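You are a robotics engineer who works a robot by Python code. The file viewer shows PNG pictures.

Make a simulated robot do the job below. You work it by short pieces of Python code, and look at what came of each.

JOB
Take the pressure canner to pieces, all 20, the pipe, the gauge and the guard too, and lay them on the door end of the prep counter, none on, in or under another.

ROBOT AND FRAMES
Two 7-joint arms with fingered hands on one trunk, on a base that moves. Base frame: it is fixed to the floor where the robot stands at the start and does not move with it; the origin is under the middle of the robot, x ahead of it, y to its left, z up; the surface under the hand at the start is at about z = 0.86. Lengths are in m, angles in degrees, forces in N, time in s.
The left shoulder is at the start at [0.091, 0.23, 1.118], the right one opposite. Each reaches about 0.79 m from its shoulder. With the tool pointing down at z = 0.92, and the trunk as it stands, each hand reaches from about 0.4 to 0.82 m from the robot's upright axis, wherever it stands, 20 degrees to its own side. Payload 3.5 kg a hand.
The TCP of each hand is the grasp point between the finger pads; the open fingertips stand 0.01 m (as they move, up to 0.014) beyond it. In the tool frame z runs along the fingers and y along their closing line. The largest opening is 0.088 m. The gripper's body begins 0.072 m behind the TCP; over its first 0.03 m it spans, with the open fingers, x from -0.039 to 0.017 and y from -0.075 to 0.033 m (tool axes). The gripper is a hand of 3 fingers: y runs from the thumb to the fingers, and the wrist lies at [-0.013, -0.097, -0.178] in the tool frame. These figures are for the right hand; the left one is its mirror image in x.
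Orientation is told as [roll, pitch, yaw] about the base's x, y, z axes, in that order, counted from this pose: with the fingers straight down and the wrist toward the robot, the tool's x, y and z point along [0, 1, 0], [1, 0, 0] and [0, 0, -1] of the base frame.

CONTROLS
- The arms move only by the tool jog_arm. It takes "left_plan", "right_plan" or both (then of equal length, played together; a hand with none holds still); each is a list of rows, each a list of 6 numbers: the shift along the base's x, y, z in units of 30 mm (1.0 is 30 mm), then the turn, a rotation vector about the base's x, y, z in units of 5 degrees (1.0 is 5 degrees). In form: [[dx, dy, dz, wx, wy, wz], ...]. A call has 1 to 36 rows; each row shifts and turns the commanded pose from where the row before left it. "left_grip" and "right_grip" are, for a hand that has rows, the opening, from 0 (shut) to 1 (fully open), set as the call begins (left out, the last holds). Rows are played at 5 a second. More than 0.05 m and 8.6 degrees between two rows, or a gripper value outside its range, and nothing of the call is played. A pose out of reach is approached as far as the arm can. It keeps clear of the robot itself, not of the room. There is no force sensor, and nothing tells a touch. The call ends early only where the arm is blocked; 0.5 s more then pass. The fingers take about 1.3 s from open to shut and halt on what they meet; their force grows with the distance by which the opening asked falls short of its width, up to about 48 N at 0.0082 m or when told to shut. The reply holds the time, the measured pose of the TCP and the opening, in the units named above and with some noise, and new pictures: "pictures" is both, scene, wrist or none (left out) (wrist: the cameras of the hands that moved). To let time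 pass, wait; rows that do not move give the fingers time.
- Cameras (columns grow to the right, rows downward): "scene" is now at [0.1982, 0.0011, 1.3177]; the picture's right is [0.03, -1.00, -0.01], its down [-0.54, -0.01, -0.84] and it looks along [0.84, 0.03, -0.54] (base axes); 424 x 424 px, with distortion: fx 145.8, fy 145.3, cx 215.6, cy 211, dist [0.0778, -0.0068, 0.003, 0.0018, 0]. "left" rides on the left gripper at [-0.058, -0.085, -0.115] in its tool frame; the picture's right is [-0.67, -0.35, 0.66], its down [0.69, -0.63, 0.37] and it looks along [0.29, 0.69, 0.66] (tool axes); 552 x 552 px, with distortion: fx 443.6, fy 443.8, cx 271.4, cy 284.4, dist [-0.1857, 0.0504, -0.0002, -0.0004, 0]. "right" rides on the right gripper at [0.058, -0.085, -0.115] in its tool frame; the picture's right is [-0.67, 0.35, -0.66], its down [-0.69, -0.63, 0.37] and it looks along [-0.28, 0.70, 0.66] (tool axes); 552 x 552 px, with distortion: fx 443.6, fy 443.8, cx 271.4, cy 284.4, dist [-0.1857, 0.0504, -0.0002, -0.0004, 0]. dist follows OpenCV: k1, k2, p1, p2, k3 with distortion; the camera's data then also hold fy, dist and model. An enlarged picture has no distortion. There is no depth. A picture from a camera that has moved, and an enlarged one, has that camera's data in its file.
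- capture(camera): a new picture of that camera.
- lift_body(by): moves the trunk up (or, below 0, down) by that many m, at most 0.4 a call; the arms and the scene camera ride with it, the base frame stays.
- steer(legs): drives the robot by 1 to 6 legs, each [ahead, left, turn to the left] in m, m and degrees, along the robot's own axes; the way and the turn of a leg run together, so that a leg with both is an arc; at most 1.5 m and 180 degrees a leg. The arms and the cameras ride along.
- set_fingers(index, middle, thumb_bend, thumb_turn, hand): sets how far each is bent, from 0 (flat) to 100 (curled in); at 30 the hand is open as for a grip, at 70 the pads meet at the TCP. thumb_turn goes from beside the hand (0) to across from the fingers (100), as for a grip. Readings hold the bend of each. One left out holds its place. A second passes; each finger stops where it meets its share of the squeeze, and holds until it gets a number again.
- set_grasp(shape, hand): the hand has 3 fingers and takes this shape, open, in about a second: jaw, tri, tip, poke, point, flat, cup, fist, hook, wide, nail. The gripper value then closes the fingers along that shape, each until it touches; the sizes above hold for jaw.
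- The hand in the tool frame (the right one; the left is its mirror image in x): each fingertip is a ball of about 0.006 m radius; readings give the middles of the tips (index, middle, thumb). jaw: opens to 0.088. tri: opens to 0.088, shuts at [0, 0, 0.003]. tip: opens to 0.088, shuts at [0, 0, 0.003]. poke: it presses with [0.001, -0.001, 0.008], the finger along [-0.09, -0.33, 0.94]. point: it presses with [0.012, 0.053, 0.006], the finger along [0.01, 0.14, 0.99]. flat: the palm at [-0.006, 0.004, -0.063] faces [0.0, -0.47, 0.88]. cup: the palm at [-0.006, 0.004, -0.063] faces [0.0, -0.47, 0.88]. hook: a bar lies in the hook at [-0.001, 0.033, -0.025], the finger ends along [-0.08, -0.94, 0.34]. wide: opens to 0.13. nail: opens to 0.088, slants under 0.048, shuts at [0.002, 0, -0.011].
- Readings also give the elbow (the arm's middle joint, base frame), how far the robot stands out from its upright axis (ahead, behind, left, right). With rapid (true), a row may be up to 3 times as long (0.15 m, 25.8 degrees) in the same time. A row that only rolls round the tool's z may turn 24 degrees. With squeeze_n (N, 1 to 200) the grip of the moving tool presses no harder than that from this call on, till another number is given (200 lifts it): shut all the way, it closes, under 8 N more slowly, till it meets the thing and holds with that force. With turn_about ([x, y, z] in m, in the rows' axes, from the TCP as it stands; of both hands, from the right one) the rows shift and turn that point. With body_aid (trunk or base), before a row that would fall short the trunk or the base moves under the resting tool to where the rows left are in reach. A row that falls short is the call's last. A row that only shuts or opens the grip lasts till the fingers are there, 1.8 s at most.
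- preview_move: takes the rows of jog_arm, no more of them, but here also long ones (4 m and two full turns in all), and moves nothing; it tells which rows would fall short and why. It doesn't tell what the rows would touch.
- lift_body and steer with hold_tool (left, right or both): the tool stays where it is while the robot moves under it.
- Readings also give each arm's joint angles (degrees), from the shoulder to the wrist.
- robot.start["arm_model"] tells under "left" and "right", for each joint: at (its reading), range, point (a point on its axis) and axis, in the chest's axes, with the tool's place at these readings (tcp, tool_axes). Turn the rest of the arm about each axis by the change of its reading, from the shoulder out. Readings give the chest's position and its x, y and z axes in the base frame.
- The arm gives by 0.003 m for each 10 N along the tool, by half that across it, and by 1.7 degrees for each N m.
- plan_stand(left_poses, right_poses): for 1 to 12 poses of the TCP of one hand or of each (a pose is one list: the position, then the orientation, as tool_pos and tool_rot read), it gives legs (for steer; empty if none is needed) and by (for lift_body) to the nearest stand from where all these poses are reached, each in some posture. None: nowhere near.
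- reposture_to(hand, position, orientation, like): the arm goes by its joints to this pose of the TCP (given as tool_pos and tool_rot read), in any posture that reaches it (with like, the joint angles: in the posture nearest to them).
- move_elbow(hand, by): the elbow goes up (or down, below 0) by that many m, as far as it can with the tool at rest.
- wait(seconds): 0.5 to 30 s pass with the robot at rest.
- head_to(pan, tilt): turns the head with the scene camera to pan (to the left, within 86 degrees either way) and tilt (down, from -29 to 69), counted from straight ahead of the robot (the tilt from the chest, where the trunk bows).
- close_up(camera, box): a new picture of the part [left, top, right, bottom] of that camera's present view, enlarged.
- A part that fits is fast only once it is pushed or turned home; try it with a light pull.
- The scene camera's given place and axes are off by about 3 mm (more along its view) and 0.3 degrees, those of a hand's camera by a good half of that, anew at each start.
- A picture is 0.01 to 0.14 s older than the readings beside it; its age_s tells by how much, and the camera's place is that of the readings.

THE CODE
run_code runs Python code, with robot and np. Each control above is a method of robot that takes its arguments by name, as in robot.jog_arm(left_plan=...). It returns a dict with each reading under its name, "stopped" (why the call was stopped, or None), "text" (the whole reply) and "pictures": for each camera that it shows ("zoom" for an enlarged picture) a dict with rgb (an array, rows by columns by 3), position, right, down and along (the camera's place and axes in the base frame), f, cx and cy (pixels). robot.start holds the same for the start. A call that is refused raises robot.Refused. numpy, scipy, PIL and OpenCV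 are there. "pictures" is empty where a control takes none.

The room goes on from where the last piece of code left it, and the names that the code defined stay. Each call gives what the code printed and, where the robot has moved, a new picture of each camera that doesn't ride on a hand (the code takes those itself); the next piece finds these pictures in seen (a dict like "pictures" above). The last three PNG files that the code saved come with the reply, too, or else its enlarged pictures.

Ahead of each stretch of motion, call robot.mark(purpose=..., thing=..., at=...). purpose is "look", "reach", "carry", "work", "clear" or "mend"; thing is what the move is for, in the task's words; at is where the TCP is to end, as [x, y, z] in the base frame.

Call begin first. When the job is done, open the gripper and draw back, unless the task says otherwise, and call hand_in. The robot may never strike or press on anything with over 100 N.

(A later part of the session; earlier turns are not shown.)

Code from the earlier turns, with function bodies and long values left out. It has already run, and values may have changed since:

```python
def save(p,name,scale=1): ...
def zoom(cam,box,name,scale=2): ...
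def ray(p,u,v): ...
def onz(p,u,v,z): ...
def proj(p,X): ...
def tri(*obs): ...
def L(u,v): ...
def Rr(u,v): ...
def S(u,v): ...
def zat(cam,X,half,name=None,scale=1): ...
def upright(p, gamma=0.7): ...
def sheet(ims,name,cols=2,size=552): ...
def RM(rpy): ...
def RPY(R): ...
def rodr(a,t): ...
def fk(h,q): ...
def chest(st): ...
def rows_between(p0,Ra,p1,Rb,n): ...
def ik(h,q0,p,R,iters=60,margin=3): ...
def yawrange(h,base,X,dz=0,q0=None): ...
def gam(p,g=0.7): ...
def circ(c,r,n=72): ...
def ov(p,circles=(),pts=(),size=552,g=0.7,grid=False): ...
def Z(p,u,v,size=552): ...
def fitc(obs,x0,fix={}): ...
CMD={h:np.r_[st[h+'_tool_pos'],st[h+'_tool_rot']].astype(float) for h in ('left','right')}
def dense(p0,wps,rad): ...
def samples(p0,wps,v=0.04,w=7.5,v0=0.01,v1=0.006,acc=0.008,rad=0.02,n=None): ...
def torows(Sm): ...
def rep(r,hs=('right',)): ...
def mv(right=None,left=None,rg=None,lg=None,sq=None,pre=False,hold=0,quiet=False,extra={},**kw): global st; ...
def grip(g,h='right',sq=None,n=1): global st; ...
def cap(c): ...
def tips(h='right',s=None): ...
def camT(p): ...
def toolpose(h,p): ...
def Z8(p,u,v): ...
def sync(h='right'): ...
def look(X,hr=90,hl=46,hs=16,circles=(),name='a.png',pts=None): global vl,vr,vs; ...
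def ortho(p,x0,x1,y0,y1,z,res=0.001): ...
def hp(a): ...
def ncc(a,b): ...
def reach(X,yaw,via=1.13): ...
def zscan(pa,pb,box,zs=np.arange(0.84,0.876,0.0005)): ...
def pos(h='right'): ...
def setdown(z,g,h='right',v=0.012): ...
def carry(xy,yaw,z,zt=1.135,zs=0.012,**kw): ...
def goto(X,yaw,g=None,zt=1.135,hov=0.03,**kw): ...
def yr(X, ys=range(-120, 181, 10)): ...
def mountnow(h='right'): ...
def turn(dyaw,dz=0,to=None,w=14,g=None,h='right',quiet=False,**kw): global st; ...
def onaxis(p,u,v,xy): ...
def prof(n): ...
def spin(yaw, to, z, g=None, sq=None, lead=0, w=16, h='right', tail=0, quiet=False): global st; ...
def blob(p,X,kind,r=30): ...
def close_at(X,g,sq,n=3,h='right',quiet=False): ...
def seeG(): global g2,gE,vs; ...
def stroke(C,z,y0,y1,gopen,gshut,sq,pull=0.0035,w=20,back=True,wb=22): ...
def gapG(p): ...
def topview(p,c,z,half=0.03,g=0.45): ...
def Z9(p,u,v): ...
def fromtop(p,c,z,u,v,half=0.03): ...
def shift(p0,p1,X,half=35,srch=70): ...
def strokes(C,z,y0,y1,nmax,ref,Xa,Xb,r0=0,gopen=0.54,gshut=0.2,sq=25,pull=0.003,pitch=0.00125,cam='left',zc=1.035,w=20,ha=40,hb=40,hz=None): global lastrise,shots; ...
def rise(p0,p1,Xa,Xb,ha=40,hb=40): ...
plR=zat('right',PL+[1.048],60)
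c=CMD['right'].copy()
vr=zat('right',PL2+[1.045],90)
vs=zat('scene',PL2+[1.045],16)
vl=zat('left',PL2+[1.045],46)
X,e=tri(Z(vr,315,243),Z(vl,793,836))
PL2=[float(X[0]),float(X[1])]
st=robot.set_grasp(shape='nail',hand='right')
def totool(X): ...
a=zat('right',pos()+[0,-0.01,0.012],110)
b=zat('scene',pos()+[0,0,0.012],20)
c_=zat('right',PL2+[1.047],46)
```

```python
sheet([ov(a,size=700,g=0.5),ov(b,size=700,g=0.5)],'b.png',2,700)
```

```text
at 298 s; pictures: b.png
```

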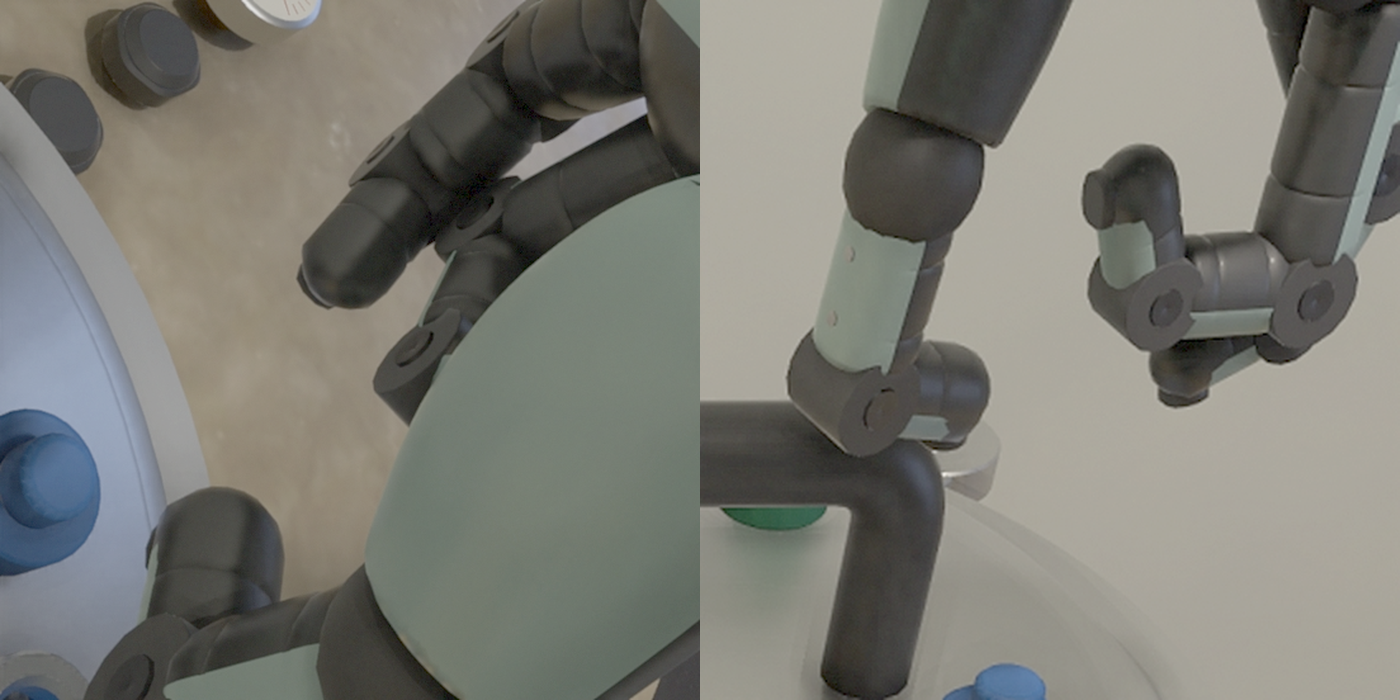

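```python
sync()
mv([[0.684,-0.1888,1.06,0,0,-88],[0.684,-0.1888,1.0425,0,0,-88]],v=0.015,v1=0.003,rad=0.005); print(st['right_fingertips'])
look(PL2+[1.045],hr=110,hl=46,hs=16,pts=tips())
```

```text
t=299.6 right [0.6855, -0.1889, 1.0421] [-0.1, -0.3, -88.2] err_mm [ 1.5 -0.1 -0.4] [-0.1 -0.3 -0.2] open 0.0317 stop None
[[0.0011, 0.0226, -0.0111], [-0.007, -0.003, -0.0383], [0.0007, -0.023, -0.0109]]
at 300 s; pictures: scene, a.png
```

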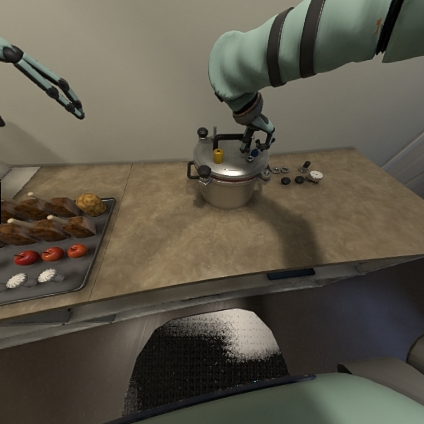

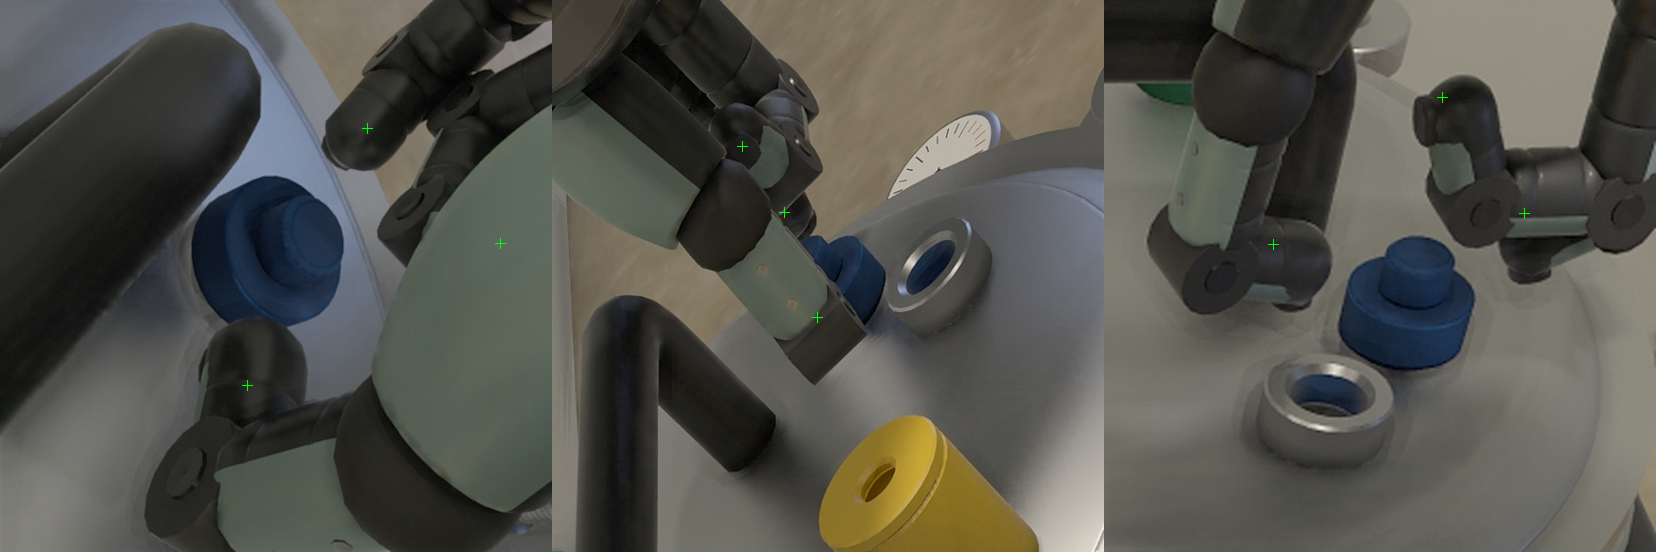

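```python
sync()
mv([[0.6842,-0.1892,1.0305,0,0,-88]],v=0.008,v1=0.003); print(st['right_fingertips'])
look(PL2+[1.043],hr=110,hl=46,hs=16,pts=tips())
```

```text
t=300.4 right [0.6826, -0.1885, 1.0318] [-0.1, -0.3, -88.2] err_mm [-1.6  0.7  1.3] [-0.1 -0.3 -0.2] open 0.0321 stop None
[[0.0011, 0.0226, -0.0111], [-0.007, -0.003, -0.0383], [0.0007, -0.023, -0.0109]]
at 300 s; pictures: scene, a.png
```

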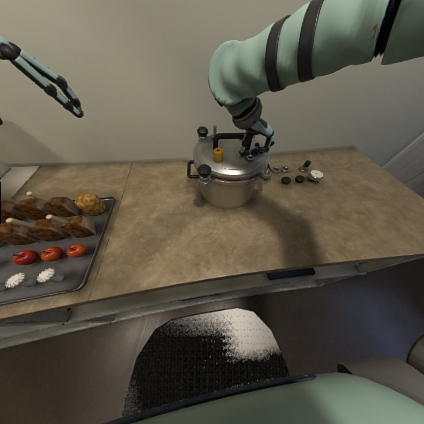

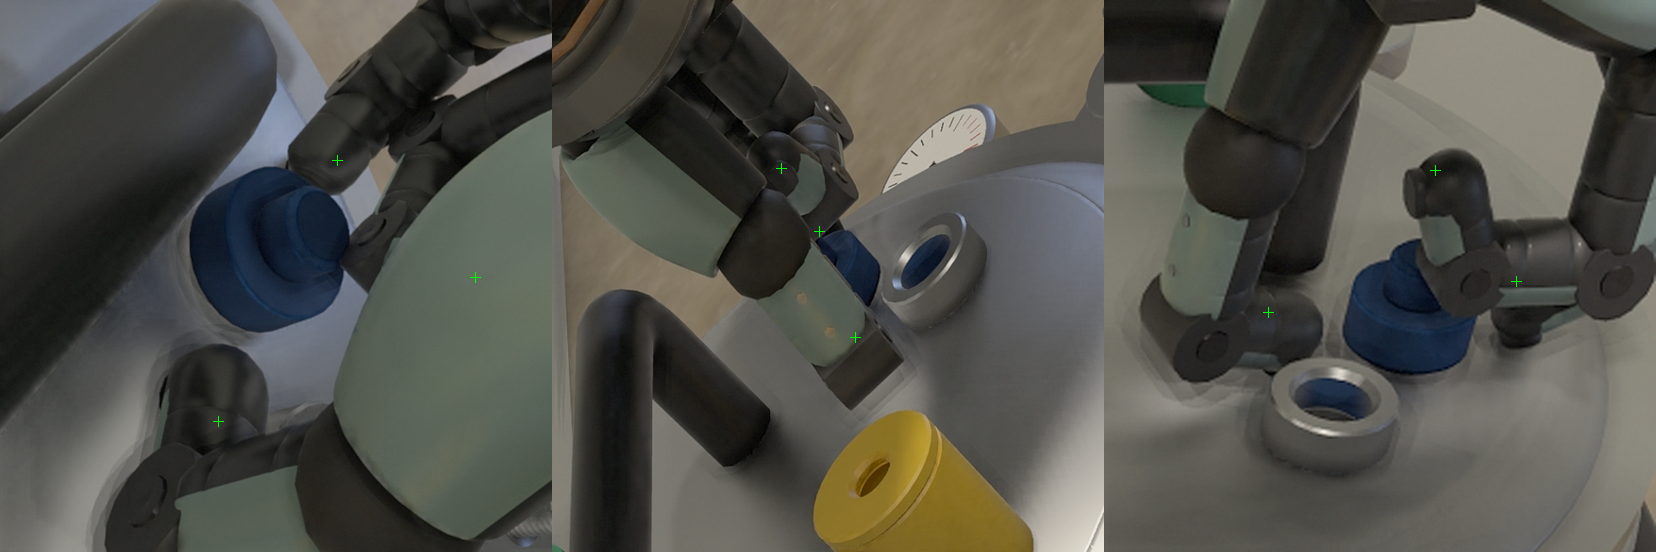

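```python
c=CMD['right'].copy(); c[0]+=0.0008
mv([c],rg=0.0,sq=5,n=5); print(st['right_fingertips'])
k0=zat('right',PL2+[1.043],110)
c[2]+=0.02
mv([c],v=0.008,v0=0.004); print(st['right_fingertips'])
look(PL2+[1.06],hr=110,hl=46,hs=16)
sheet([ov(k0),ov(vr),ov(vs)],'a.png',3)
```

```text
t=302.3 right [0.6847, -0.1892, 1.0312] [-0.1, -0.3, -88.2] err_mm [-0.3  0.   0.7] [-0.1 -0.3 -0.2] open 0.0098 stop None
[[0.0035, 0.0079, -0.0111], [-0.0071, -0.0032, -0.043], [0.0014, -0.0145, -0.0116]]
t=303.9 right [0.6843, -0.1894, 1.0513] [-0.1, -0.2, -88.2] err_mm [-0.7 -0.2  0.8] [-0.1 -0.2 -0.2] open 0.0091 stop None
[[0.0028, 0.009, -0.0097], [-0.0069, -0.0034, -0.0471], [0.0014, -0.0145, -0.0116]]
at 304 s; pictures: scene, a.png
```

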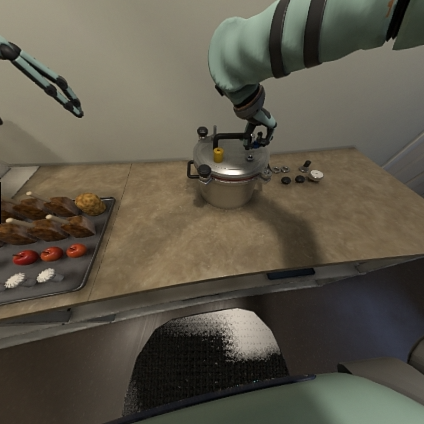

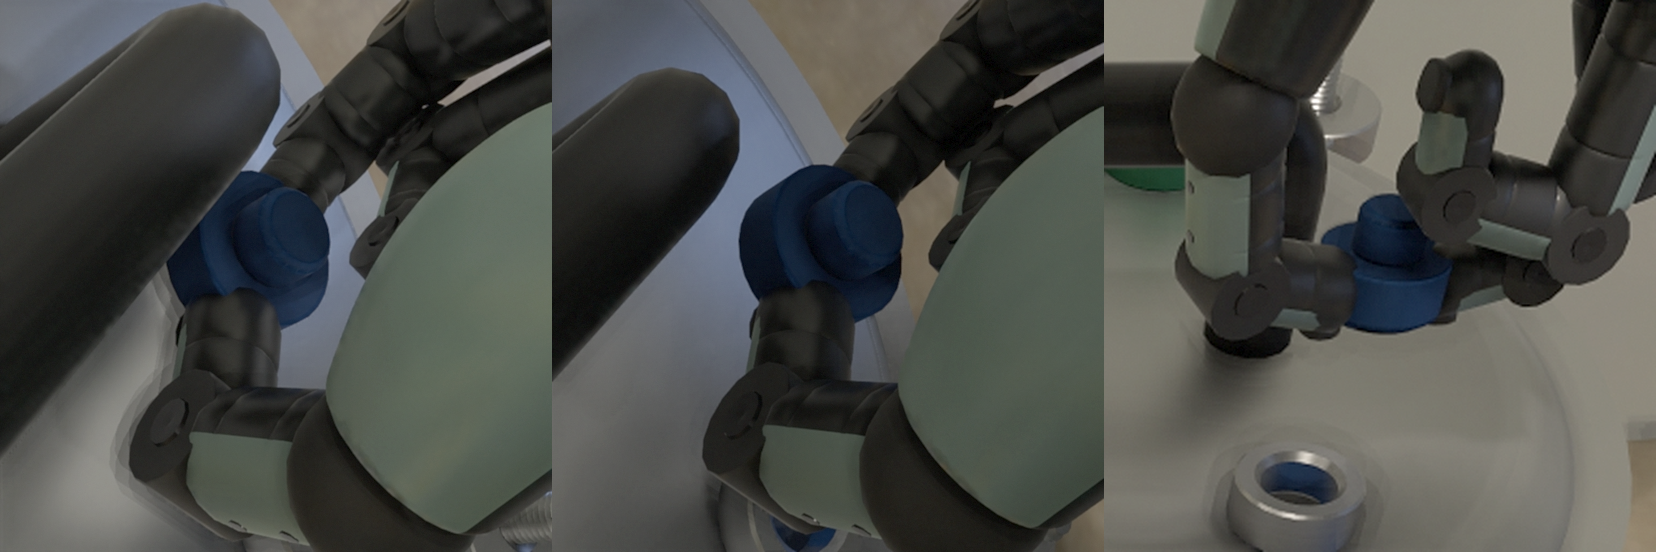

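```python
robot.mark(purpose='carry',thing='blue overpressure plug',at=[0.645,-0.505,0.856])
sync(); c=CMD['right'].copy()
mv([[c[0]-0.003,c[1],1.075,0,0,-88],[0.645,-0.505,1.06,0,0,-58],[0.645,-0.505,0.868,0,0,-55]],rad=[(0.02,0.03),(0.1,0.12)],v=0.032,v1=0.01); print(st['right_fingertips'])
assert st['right_opening']>0.006
setdown(0.8562,0.036/0.088)
v0=zat('right',[0.645,-0.505,0.87],130)
SE=[0.7773,-0.1795]
robot.mark(purpose='reach',thing='green gauge seal',at=SE+[1.031])
sync(); c=CMD['right']
mv([[c[0],c[1],0.91,0,0,-55],[c[0]+0.04,c[1]+0.02,1.085,0,0,-15],SE+[1.09,0,0,33],SE+[1.056,0,0,35]],rad=[0.02,(0.1,0.08),(0.04,0.02)])
vr=zat('right',SE+[1.042],70); vs=zat('scene',SE+[1.05],16); vl=zat('left',SE+[1.045],46)
sheet([ov(vr,[(SE+[1.042],0.011)]),topview(vr,SE,1.042),ov(v0),ov(vl)],'a.png',2)
```

```text
t=308.4 right [0.6444, -0.5056, 0.8674] [-0.5, -0.3, -55.4] err_mm [-0.6 -0.6 -0.6] [-0.5 -0.3 -0.4] open 0.0091 stop None
[[0.0028, 0.009, -0.0097], [-0.0069, -0.0034, -0.0471], [0.0014, -0.0145, -0.0116]]
t=309.1 right [0.6444, -0.5054, 0.8571] [-0.5, -0.2, -55.4] err_mm [-0.6 -0.4  0.3] [-0.5 -0.2 -0.4] open 0.0091 stop None
t=310.7 right [0.6442, -0.5055, 0.8574] [-0.5, -0.2, -55.4] err_mm [-0.8 -0.5  0.6] [-0.5 -0.2 -0.4] open 0.0363 stop None
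t=315.7 right [0.7779, -0.178, 1.055] [0.1, 0.0, 34.8] err_mm [ 0.6  1.5 -1. ] [ 0.1  0.  -0.2] open 0.0361 stop None
at 316 s; pictures: scene, a.png
```

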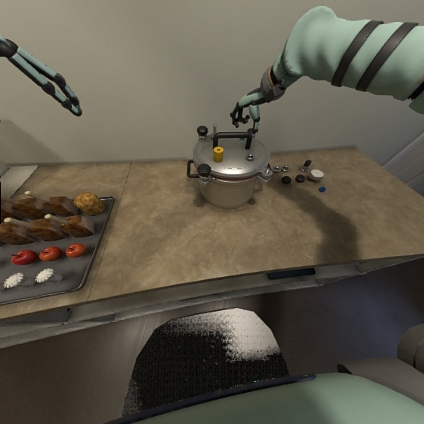

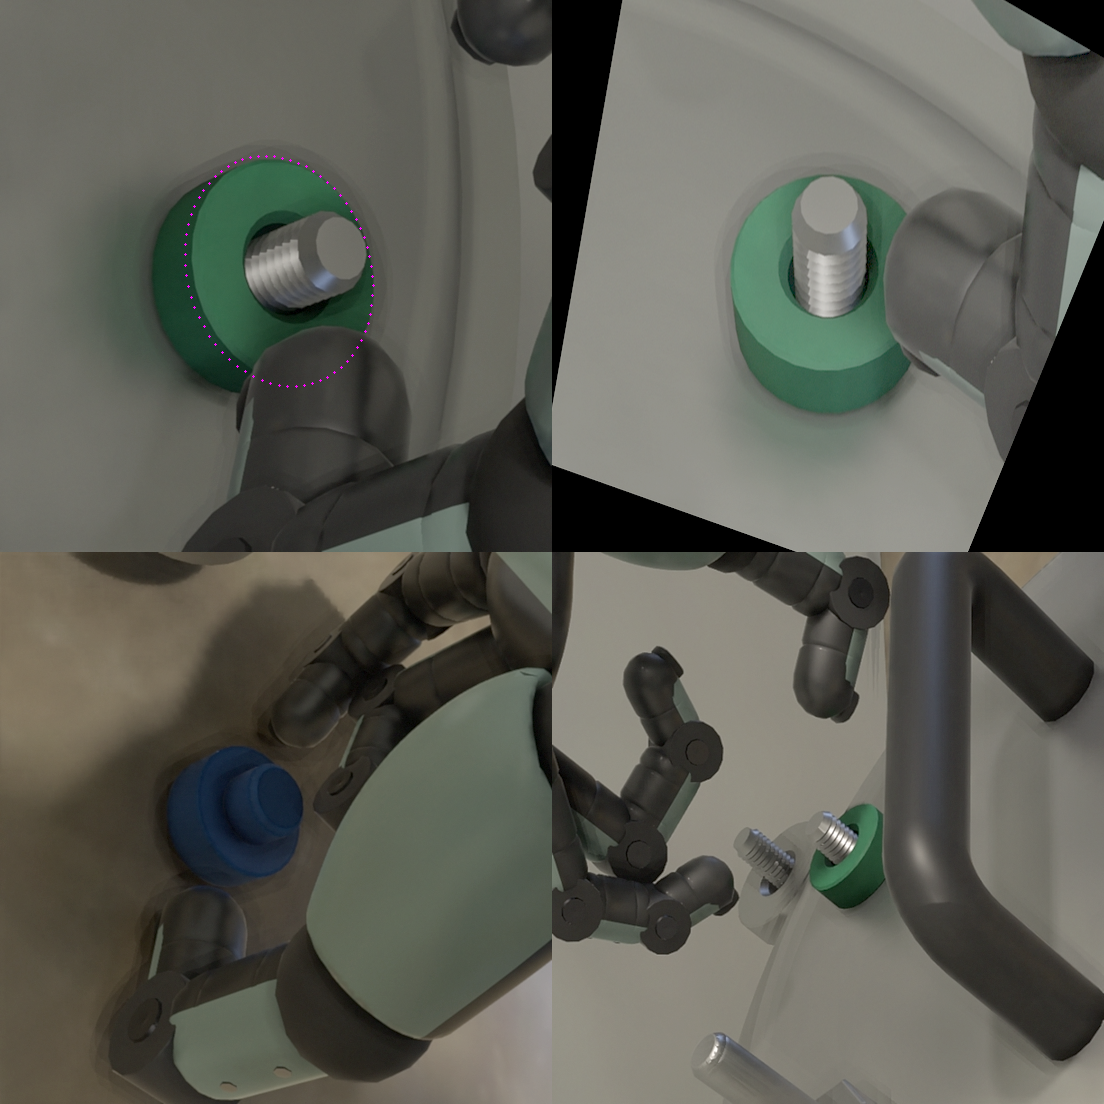

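```python
SE=[0.7776,-0.1798]
sync()
mv([[0.7785,-0.1811,1.0303,0,0,35]],v=0.012,v1=0.003); print(st['right_fingertips'])
look(SE+[1.042],hr=110,hl=46,hs=16,pts=tips())
```

```text
t=316.7 right [0.7788, -0.1826, 1.0317] [0.1, -0.1, 34.8] err_mm [ 0.3 -1.5  1.4] [ 0.1 -0.1 -0.2] open 0.0362 stop None
[[0.0011, 0.0243, -0.011], [-0.0072, -0.0032, -0.0399], [0.0017, -0.0254, -0.0124]]
at 317 s; pictures: scene, a.png
```

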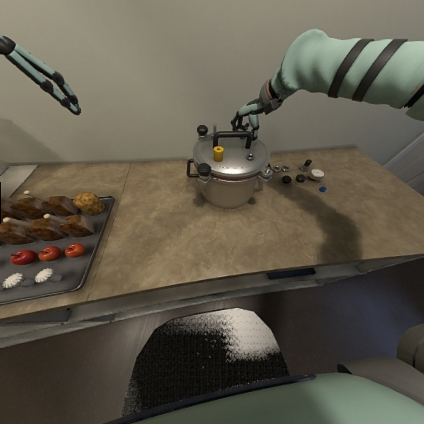

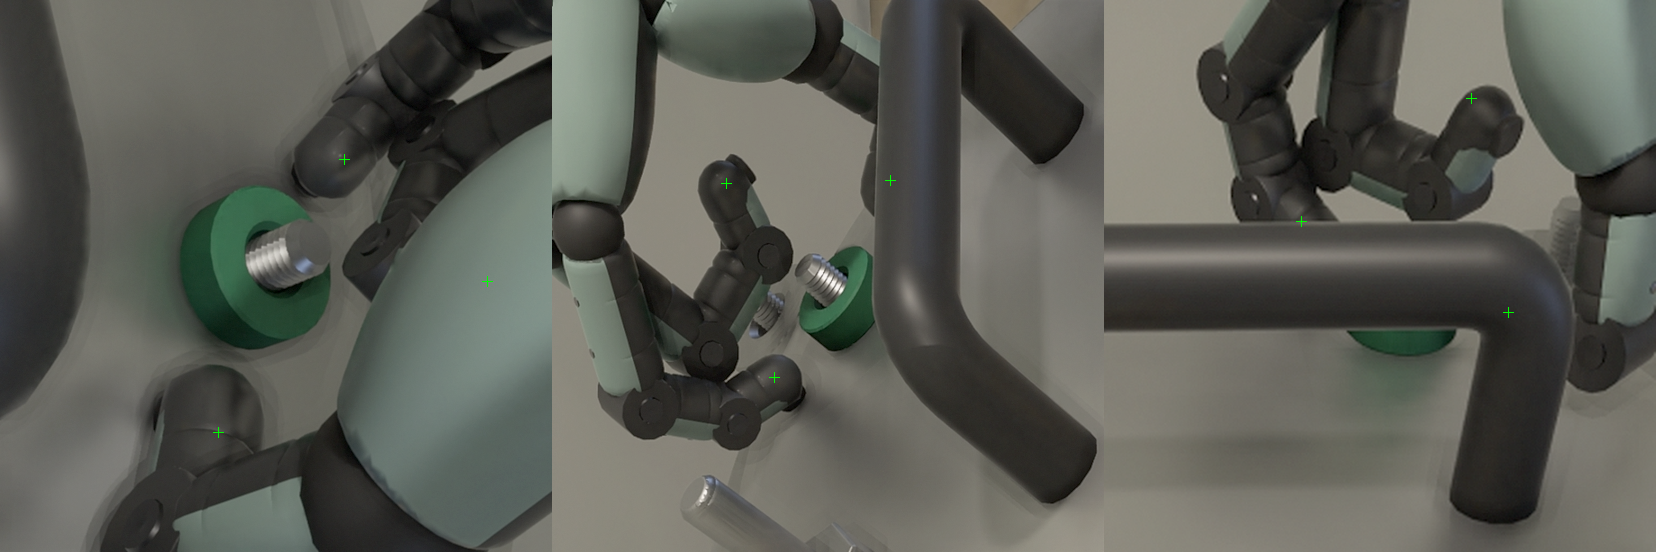

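```python
c=CMD['right'].copy(); c[:2]+=0.0014*np.array([-0.574,0.819]); c[2]-=0.0005
mv([c],rg=0.0,sq=5,n=5); print(st['right_fingertips'])
k0=zat('right',SE+[1.043],110)
robot.mark(purpose='carry',thing='green gauge seal',at=[0.645,-0.45,0.856])
c[2]+=0.026
mv([c],v=0.008,v0=0.004); print(st['right_fingertips'])
look(SE+[1.06],hr=110,hl=46,hs=16)
sheet([ov(k0),ov(vr),ov(vl),ov(vs)],'a.png',2)
```

```text
t=319.2 right [0.7787, -0.1807, 1.0314] [0.1, 0.0, 34.8] err_mm [ 1.  -0.7  1.6] [ 0.1  0.  -0.2] open 0.0106 stop None
[[0.0031, 0.0097, -0.0113], [-0.0068, -0.004, -0.046], [0.0017, -0.0132, -0.0119]]
t=320.5 right [0.778, -0.1816, 1.0565] [0.1, 0.0, 34.8] err_mm [ 0.3 -1.6  0.7] [ 0.1  0.  -0.2] open 0.0096 stop None
[[0.0028, 0.0097, -0.011], [-0.0067, -0.0028, -0.0452], [0.0017, -0.0132, -0.0119]]
at 320 s; pictures: scene, a.png
```

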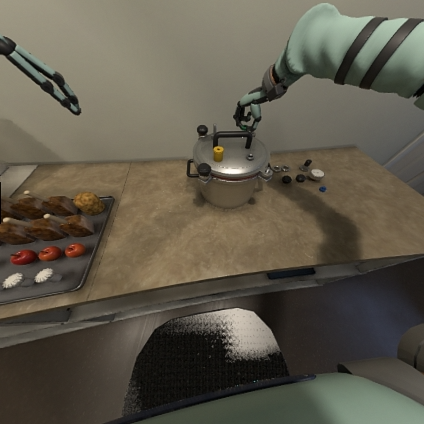

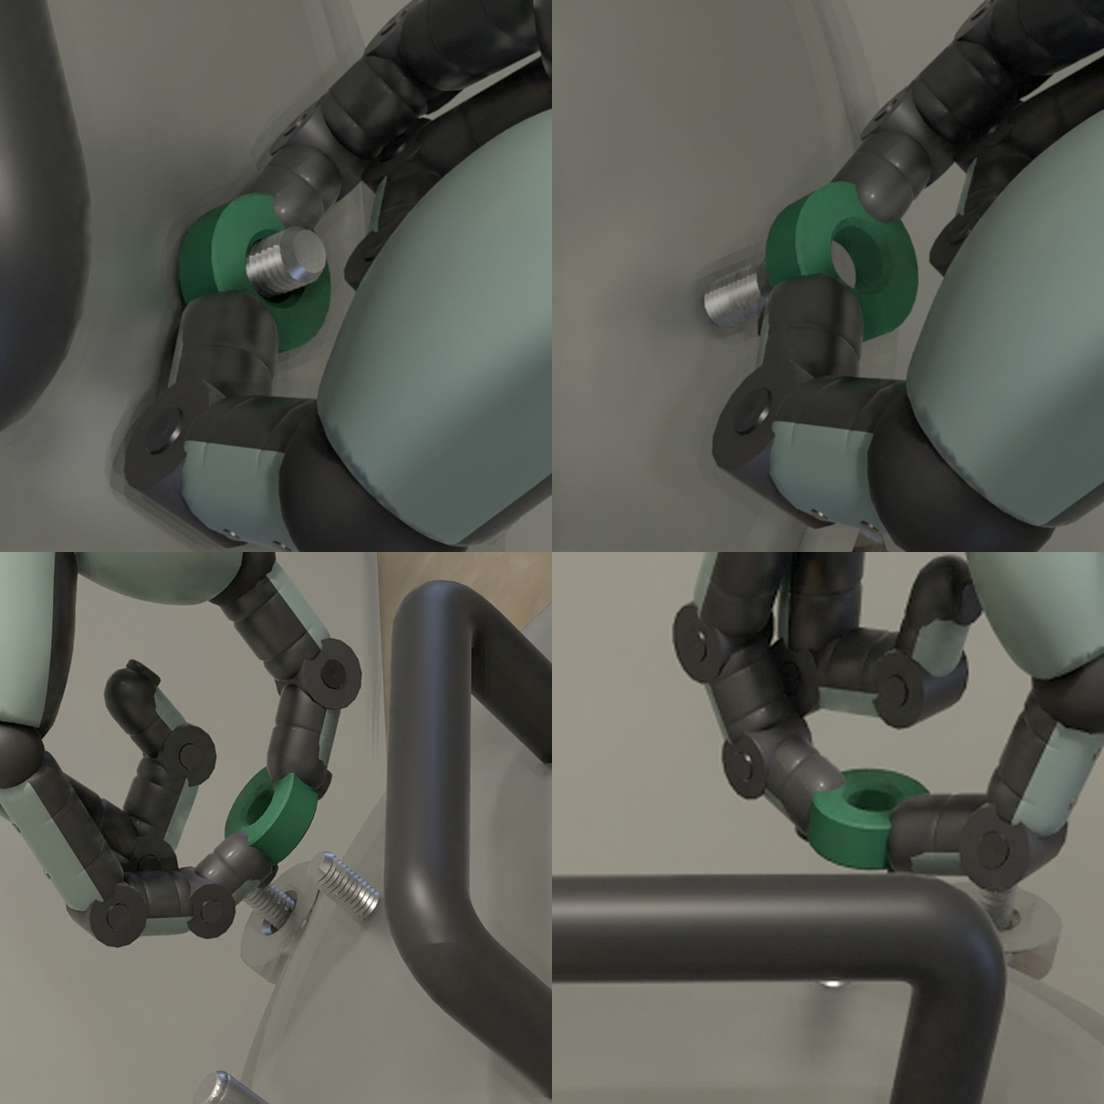

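```python
sync(); c=CMD['right'].copy()
mv([[c[0]+0.002,c[1]-0.005,1.085,0,0,35],[0.70,-0.40,1.075,0,0,30],[0.635,-0.447,0.95,0,0,28],[0.635,-0.447,0.868,0,0,28]],rad=[(0.02,0.03),(0.08,0.08),(0.05,0.05)],v=0.032,v1=0.01); print(st['right_fingertips'])
assert st['right_opening']>0.006
setdown(0.8564,0.036/0.088)
v0=zat('right',[0.635,-0.447,0.87],130)
robot.mark(purpose='reach',thing='far left clamp knob',at=[0.834,-0.055,1.043])
sync(); c=CMD['right']
mv([[c[0],c[1],0.92,0,0,28],[c[0]+0.02,c[1]+0.02,1.10,0,0,10],[0.73,-0.26,1.13,0,0,-20]],rad=[0.02,(0.1,0.08)],v1=0.012)
st=robot.set_grasp(shape='jaw',hand='right')
st=robot.steer(legs=[[0,0.10,0]],hold_tool='left'); print(st['text'])
sync('right'); sync('left'); CMD['right'][3:]=st['right_tool_rot']
KC=[0.834,-0.055]
vs=zat('scene',[0.72,-0.128,1.02],48); vr=cap('right'); vl=cap('left')
sheet([ov(v0),ov(vs),ov(vr),ov(vl)],'a.png',2)
```

```text
t=324.4 right [0.6346, -0.4484, 0.8684] [-0.2, -0.1, 27.8] err_mm [-0.4 -1.4  0.4] [-0.2 -0.1 -0.2] open 0.0096 stop None
[[0.0028, 0.0097, -0.011], [-0.0067, -0.0028, -0.0452], [0.0017, -0.0132, -0.0119]]
t=325.7 right [0.636, -0.447, 0.8547] [-0.2, -0.1, 27.8] err_mm [ 1.   0.  -1.3] [-0.2 -0.1 -0.2] open 0.0098 stop None
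t=327.3 right [0.636, -0.4468, 0.855] [-0.2, -0.1, 27.8] err_mm [ 1.   0.2 -1. ] [-0.2 -0.1 -0.2] open 0.0377 stop None
t=330.4 right [0.7297, -0.2581, 1.1302] [-0.4, -0.5, -19.9] err_mm [-0.3  1.9  0.2] [-0.4 -0.5  0.1] open 0.037 stop None
time_s: 334.1
left_tool_pos: [0.6445, 0.2337, 1.1655]
left_tool_rot: [-0.1, -0.1, -72.1]
left_opening: 0.0875
left_shape: jaw
left_bend: [30.0, 30.0, 30.0, 97.0]
left_fingertips: [[-0.0051, 0.0488, 0.0016], [0.0092, 0.0506, 0.0027], [-0.0003, -0.0501, 0.0009]]
left_joint angles: [100.9, 65.2, -42.8, 93.8, 144.8, -104.1, 24.6]
left_elbow: [0.4911, 0.5273, 1.1818]
right_tool_pos: [0.7353, -0.1577, 1.1309]
right_tool_rot: [-0.3, -0.6, -19.7]
right_opening: 0.0806
right_shape: jaw
right_bend: [30.0, 30.0, 34.0, 97.0]
right_fingertips: [[0.0047, 0.0491, 0.0016], [-0.0088, 0.0495, 0.0029], [-0.0001, -0.0496, 0.0008]]
right_joint angles: [128.6, 71.1, -94.5, 89.0, 114.0, -92.6, 88.8]
right_elbow: [0.3995, -0.2964, 1.2642]
trunk travel left (down, up): [-0.177, 0.278]
robot x, y, heading: [0.1408, 0.1305, -3.6]
stands out: [0.671, 0.265, 0.493, 0.485]
chest position: [0.1773, 0.1277, 1.097]
chest axes: [[0.9765, -0.0609, -0.2066], [0.0621, 0.9981, -0.0007], [0.2063, -0.0122, 0.9784]]
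head pan, tilt: [-8.1, 42.0]
at 337 s; pictures: scene, a.png
```

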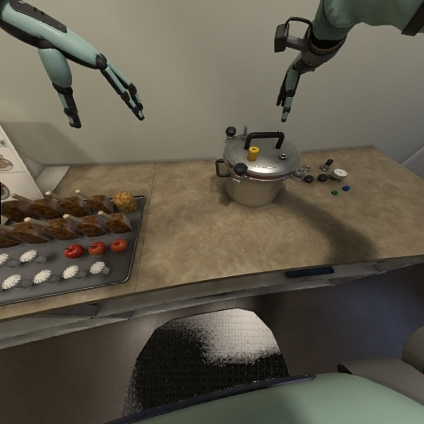

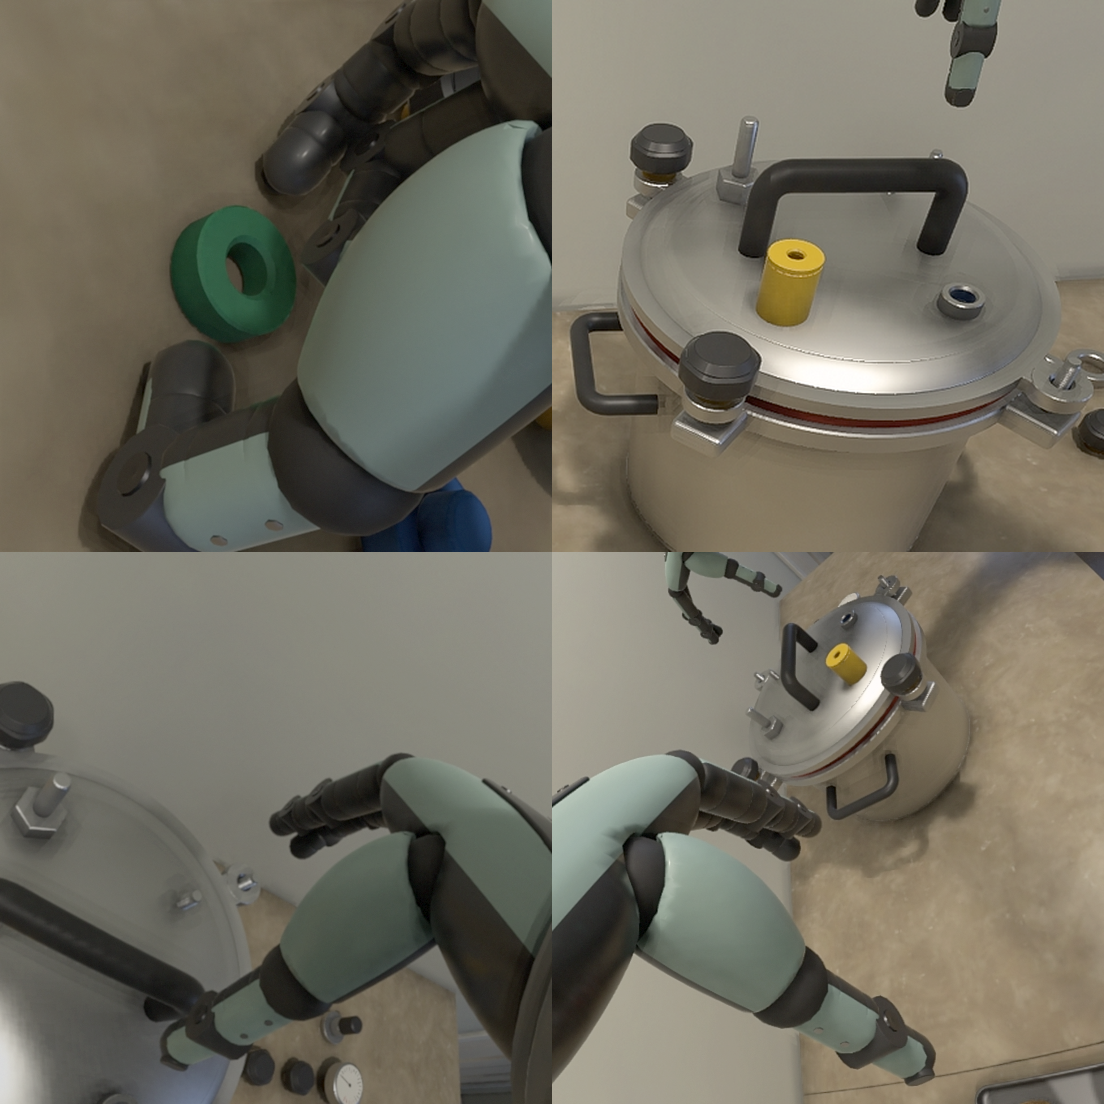

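```python
PI=[0.7885,-0.088]
pR=zat('right',PI+[1.05],50); pL=zat('left',PI+[1.05],46); pS=zat('scene',PI+[1.05],14); kR=zat('right',KC+[1.045],50)
sheet([ov(pR),topview(pR,PI,1.045),ov(pL),ov(pS),topview(kR,KC,1.0505)],'a.png',3)
for k,X in dict(pipe=PI+[1.044],kFL=KC+[1.045],kNL=[0.63,-0.029,1.045],guard=[0.674,-0.076,1.055]).items(): print(k,yr(X))
```

```text
pipe [(-100, 'row 14: the arm is stretched; short by 0.002'), (90, 'row 13: the arm is stretched; short by 0.002')]
kFL [(-70, 'row 11: the arm is stretched; short by 0.002'), (60, 'row 10: the arm is stretched; short by 0.002')]
kNL [(-90, 'row 13: joint 5, 7 at its end (1 is at the s'), (120, 'row 16: joint 5 at its end (1 is at the shou')]
guard [(-100, 'row 14: joint 5, 7 at its end (1 is at the s'), (110, 'row 15: joint 5 at its end (1 is at the shou')]
at 346 s; pictures: scene, a.png
```

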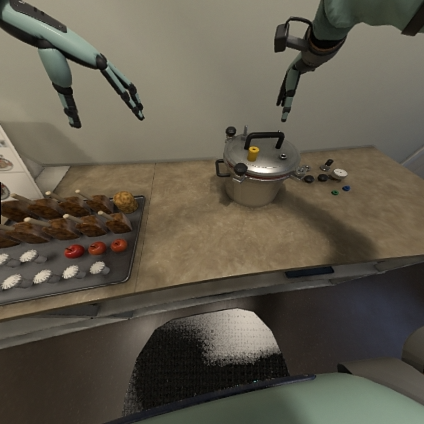

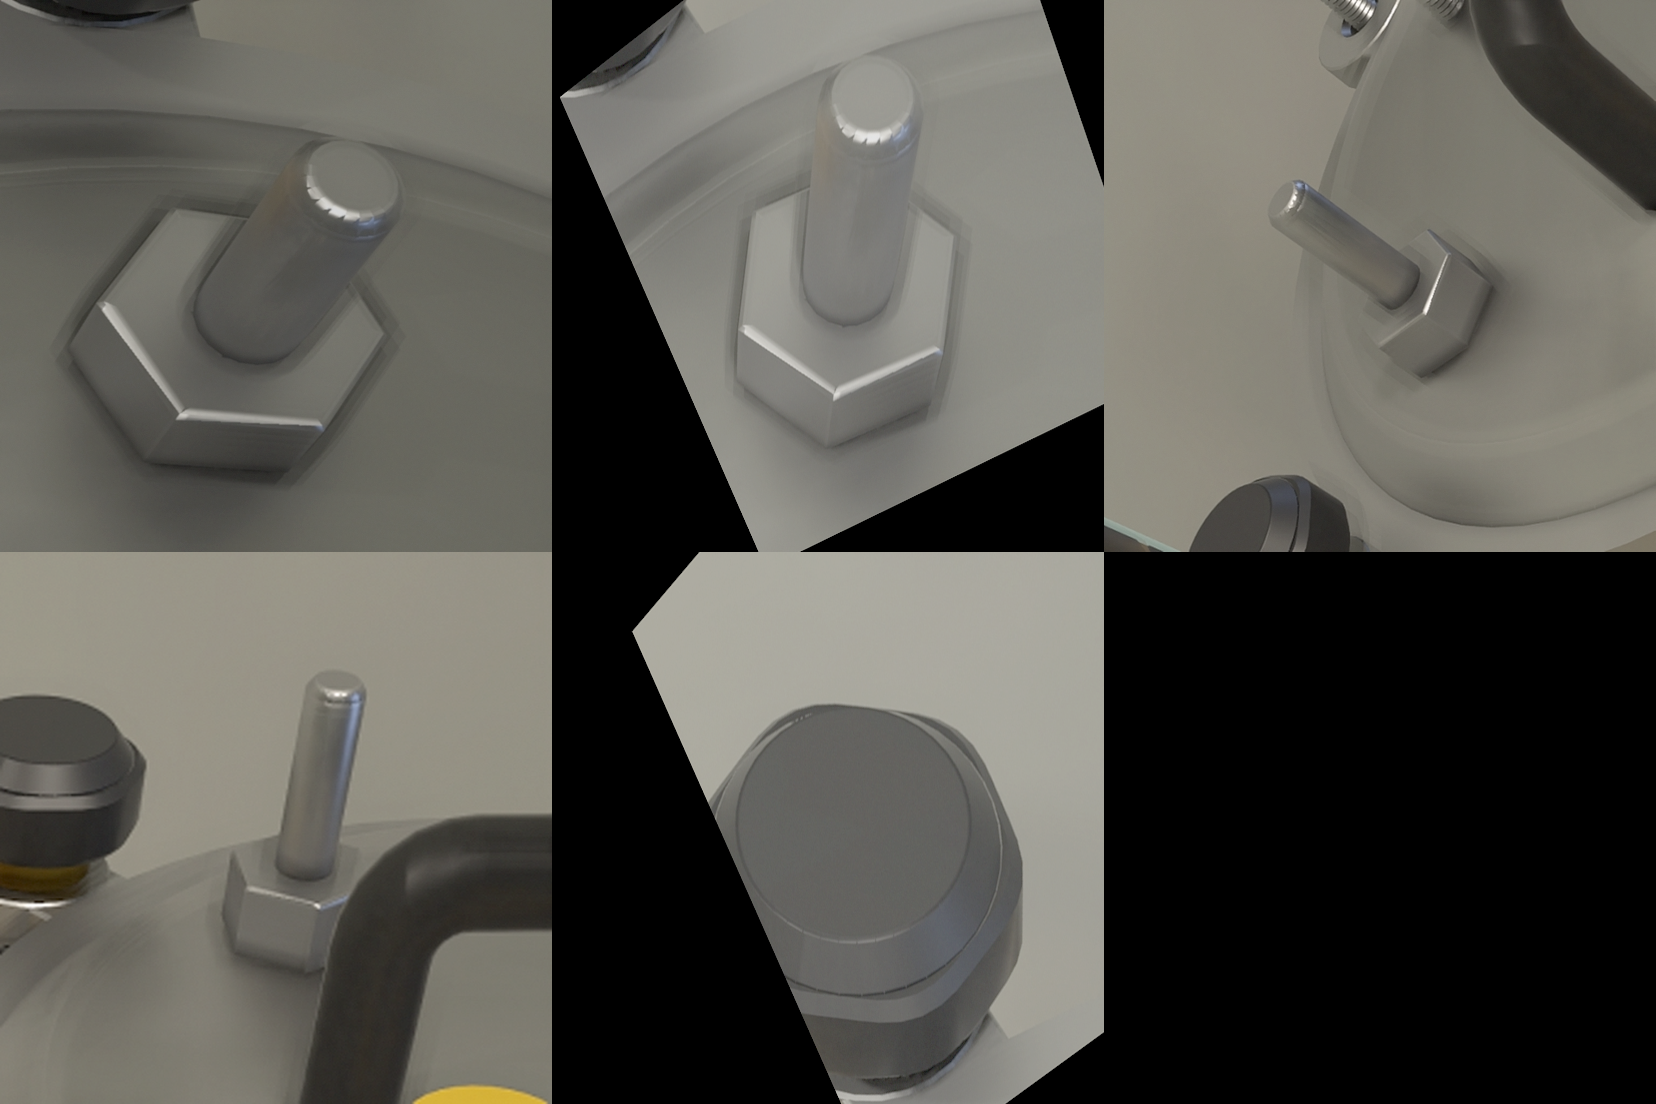

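```python
print(tri(Z(pR,103,304),Z(pL,1425,315)),tri(Z(pR,180,415),Z(pL,1448,253)),tri(Z(pR,70,347),Z(pL,1468,343)))
PI=[0.7878,-0.0898]
robot.mark(purpose='reach',thing='vent pipe',at=PI+[1.044])
mv([[0.775,-0.11,1.115,0,0,-55],PI+[1.085,0,0,-80],PI+[1.062,0,0,-92]],rg=0.42,rad=[0.02,0.01],pre=True)
```

```text
(array([ 0.7834, -0.0786,  1.0454]), [0.0007, 0.0007]) (array([ 0.7754, -0.0885,  1.0464]), [0.0006, 0.0006]) (array([ 0.7829, -0.0783,  1.0351]), [0.0004, 0.0004])
13 rows every row is in reach
right fingertips at the last pose, as now bent (base frame): [[0.791, -0.142, 1.06], [0.777, -0.141, 1.059], [0.789, -0.042, 1.062]]
at 347 s; pictures: scene
```

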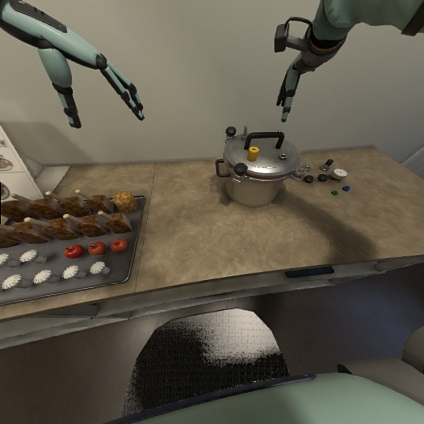

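```python
mv([PI+[1.112,0,0,-68],PI+[1.085,0,0,-88],PI+[1.060,0,0,-95]],rg=0.40,rad=[0.015,0.01])
vr=zat('right',PI+[1.05],80); vs=zat('scene',PI+[1.05],16); vl=zat('left',PI+[1.045],46)
sheet([ov(vr),topview(vr,PI,1.0455),ov(vs)],'a.png',3)
```

```text
t=352.9 right [0.7908, -0.0915, 1.0604] [0.1, 0.1, -95.1] err_mm [ 3.  -1.7  0.4] [ 0.1  0.1 -0.1] open 0.0353 stop None
at 353 s; pictures: scene, a.png
```

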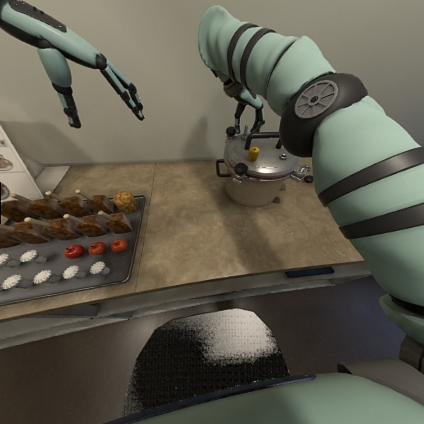

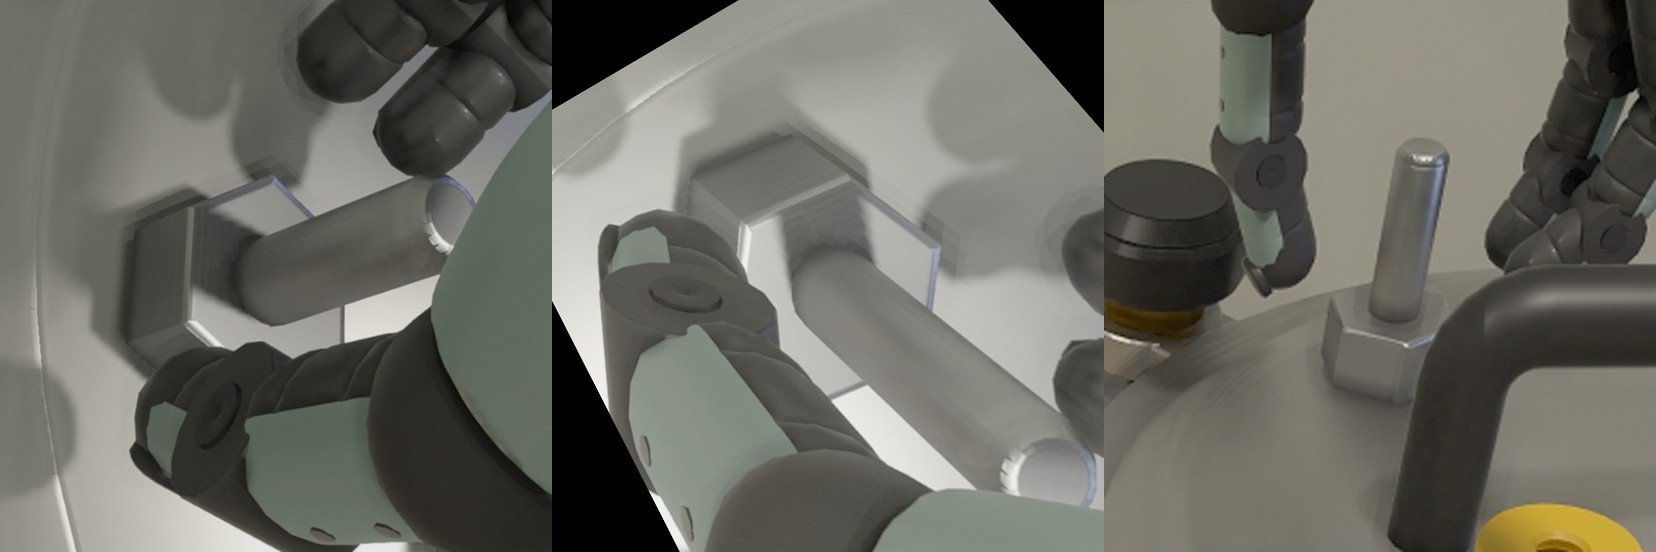

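```python
PI=[0.7875,-0.0898]
sync()
mv([PI+[1.046,0,0,-95]],v=0.01)
robot.mark(purpose='work',thing='vent pipe',at=PI+[1.05])
close_at(PI+[1.0458],0.05,22); print(st['right_fingertips'])
k0=zat('right',PI+[1.045],90)
spin(-35,PI,1.0461,w=10)
look(PI+[1.05],hr=90,hl=46,hs=16)
sheet([ov(k0),ov(vr),ov(vl),ov(vs)],'a.png',2)
```

```text
t=354.4 right [0.785, -0.0899, 1.0465] [0.1, 0.0, -95.1] err_mm [-2.5 -0.1  0.5] [ 0.1  0.  -0.1] open 0.0353 stop None
t=355.7 right [0.786, -0.0874, 1.0461] [-0.1, -0.1, -95.2] err_mm [-1.5  2.4  0.3] [-0.1 -0.1 -0.2] open 0.0077 stop None
[[0.0089, 0.0079, 0.0026], [-0.0096, 0.0091, 0.0019], [-0.0061, -0.0094, 0.0002]]
t=357.5 right [0.7854, -0.0915, 1.0473] [-0.2, -0.1, -34.9] err_mm [-2.1 -1.7  1.2] [-0.2 -0.1  0.1] open 0.0039 stop None
   tips y [0.0125, 0.0069, -0.0123] x [0.005, -0.0087, -0.0012]
at 357 s; pictures: scene, a.png
```

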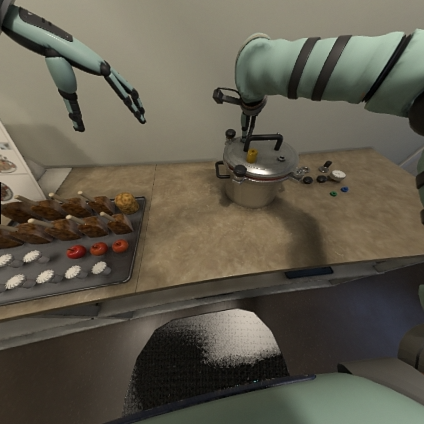

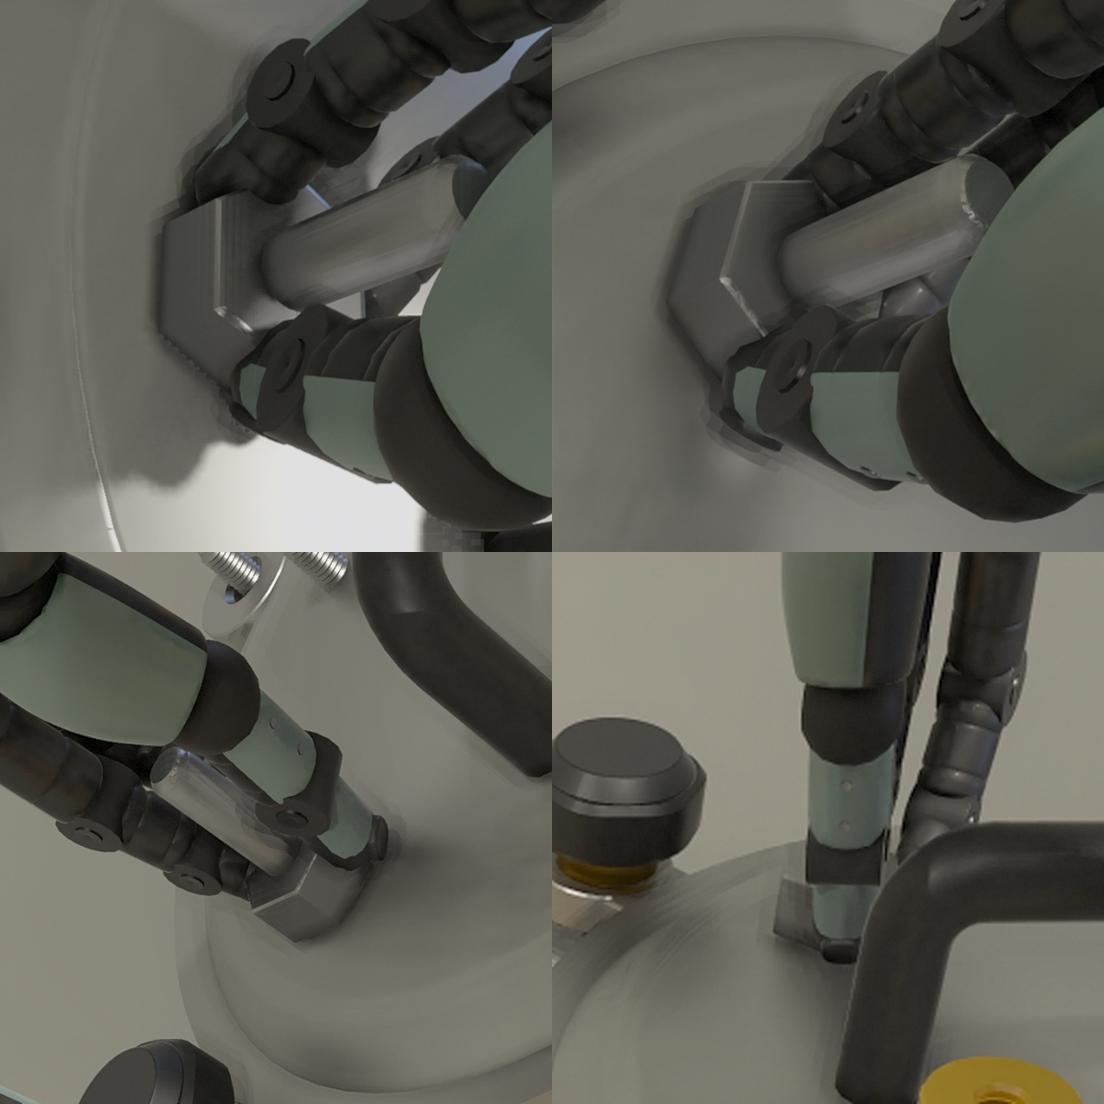

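```python
def hexang(p,a,b,z=1.046):
    A=onz(*Z(p,*a),z); B=onz(*Z(p,*b),z); d=B-A; return (np.degrees(np.arctan2(d[1],d[0]))%60).round(1),np.linalg.norm(d).round(4),A,B
print(hexang(k0,(222,198),(219,310)),hexang(vr,(748,183),(721,279)),hexang(pR,(103,304),(180,415)))
sheet([topview(k0,PI,1.046),topview(vr,PI,1.046),topview(vl,PI,1.046)],'a.png',3)
```

```text
(np.float64(54.0), np.float64(0.013), array([ 0.7985, -0.0916,  1.046 ]), array([ 0.7932, -0.0797,  1.046 ])) (np.float64(39.6), np.float64(0.0125), array([ 0.798 , -0.0815,  1.046 ]), array([ 0.7863, -0.0771,  1.046 ])) (np.float64(53.6), np.float64(0.0123), array([ 0.7822, -0.0787,  1.046 ]), array([ 0.775 , -0.0886,  1.046 ]))
at 357 s; pictures: a.png
```

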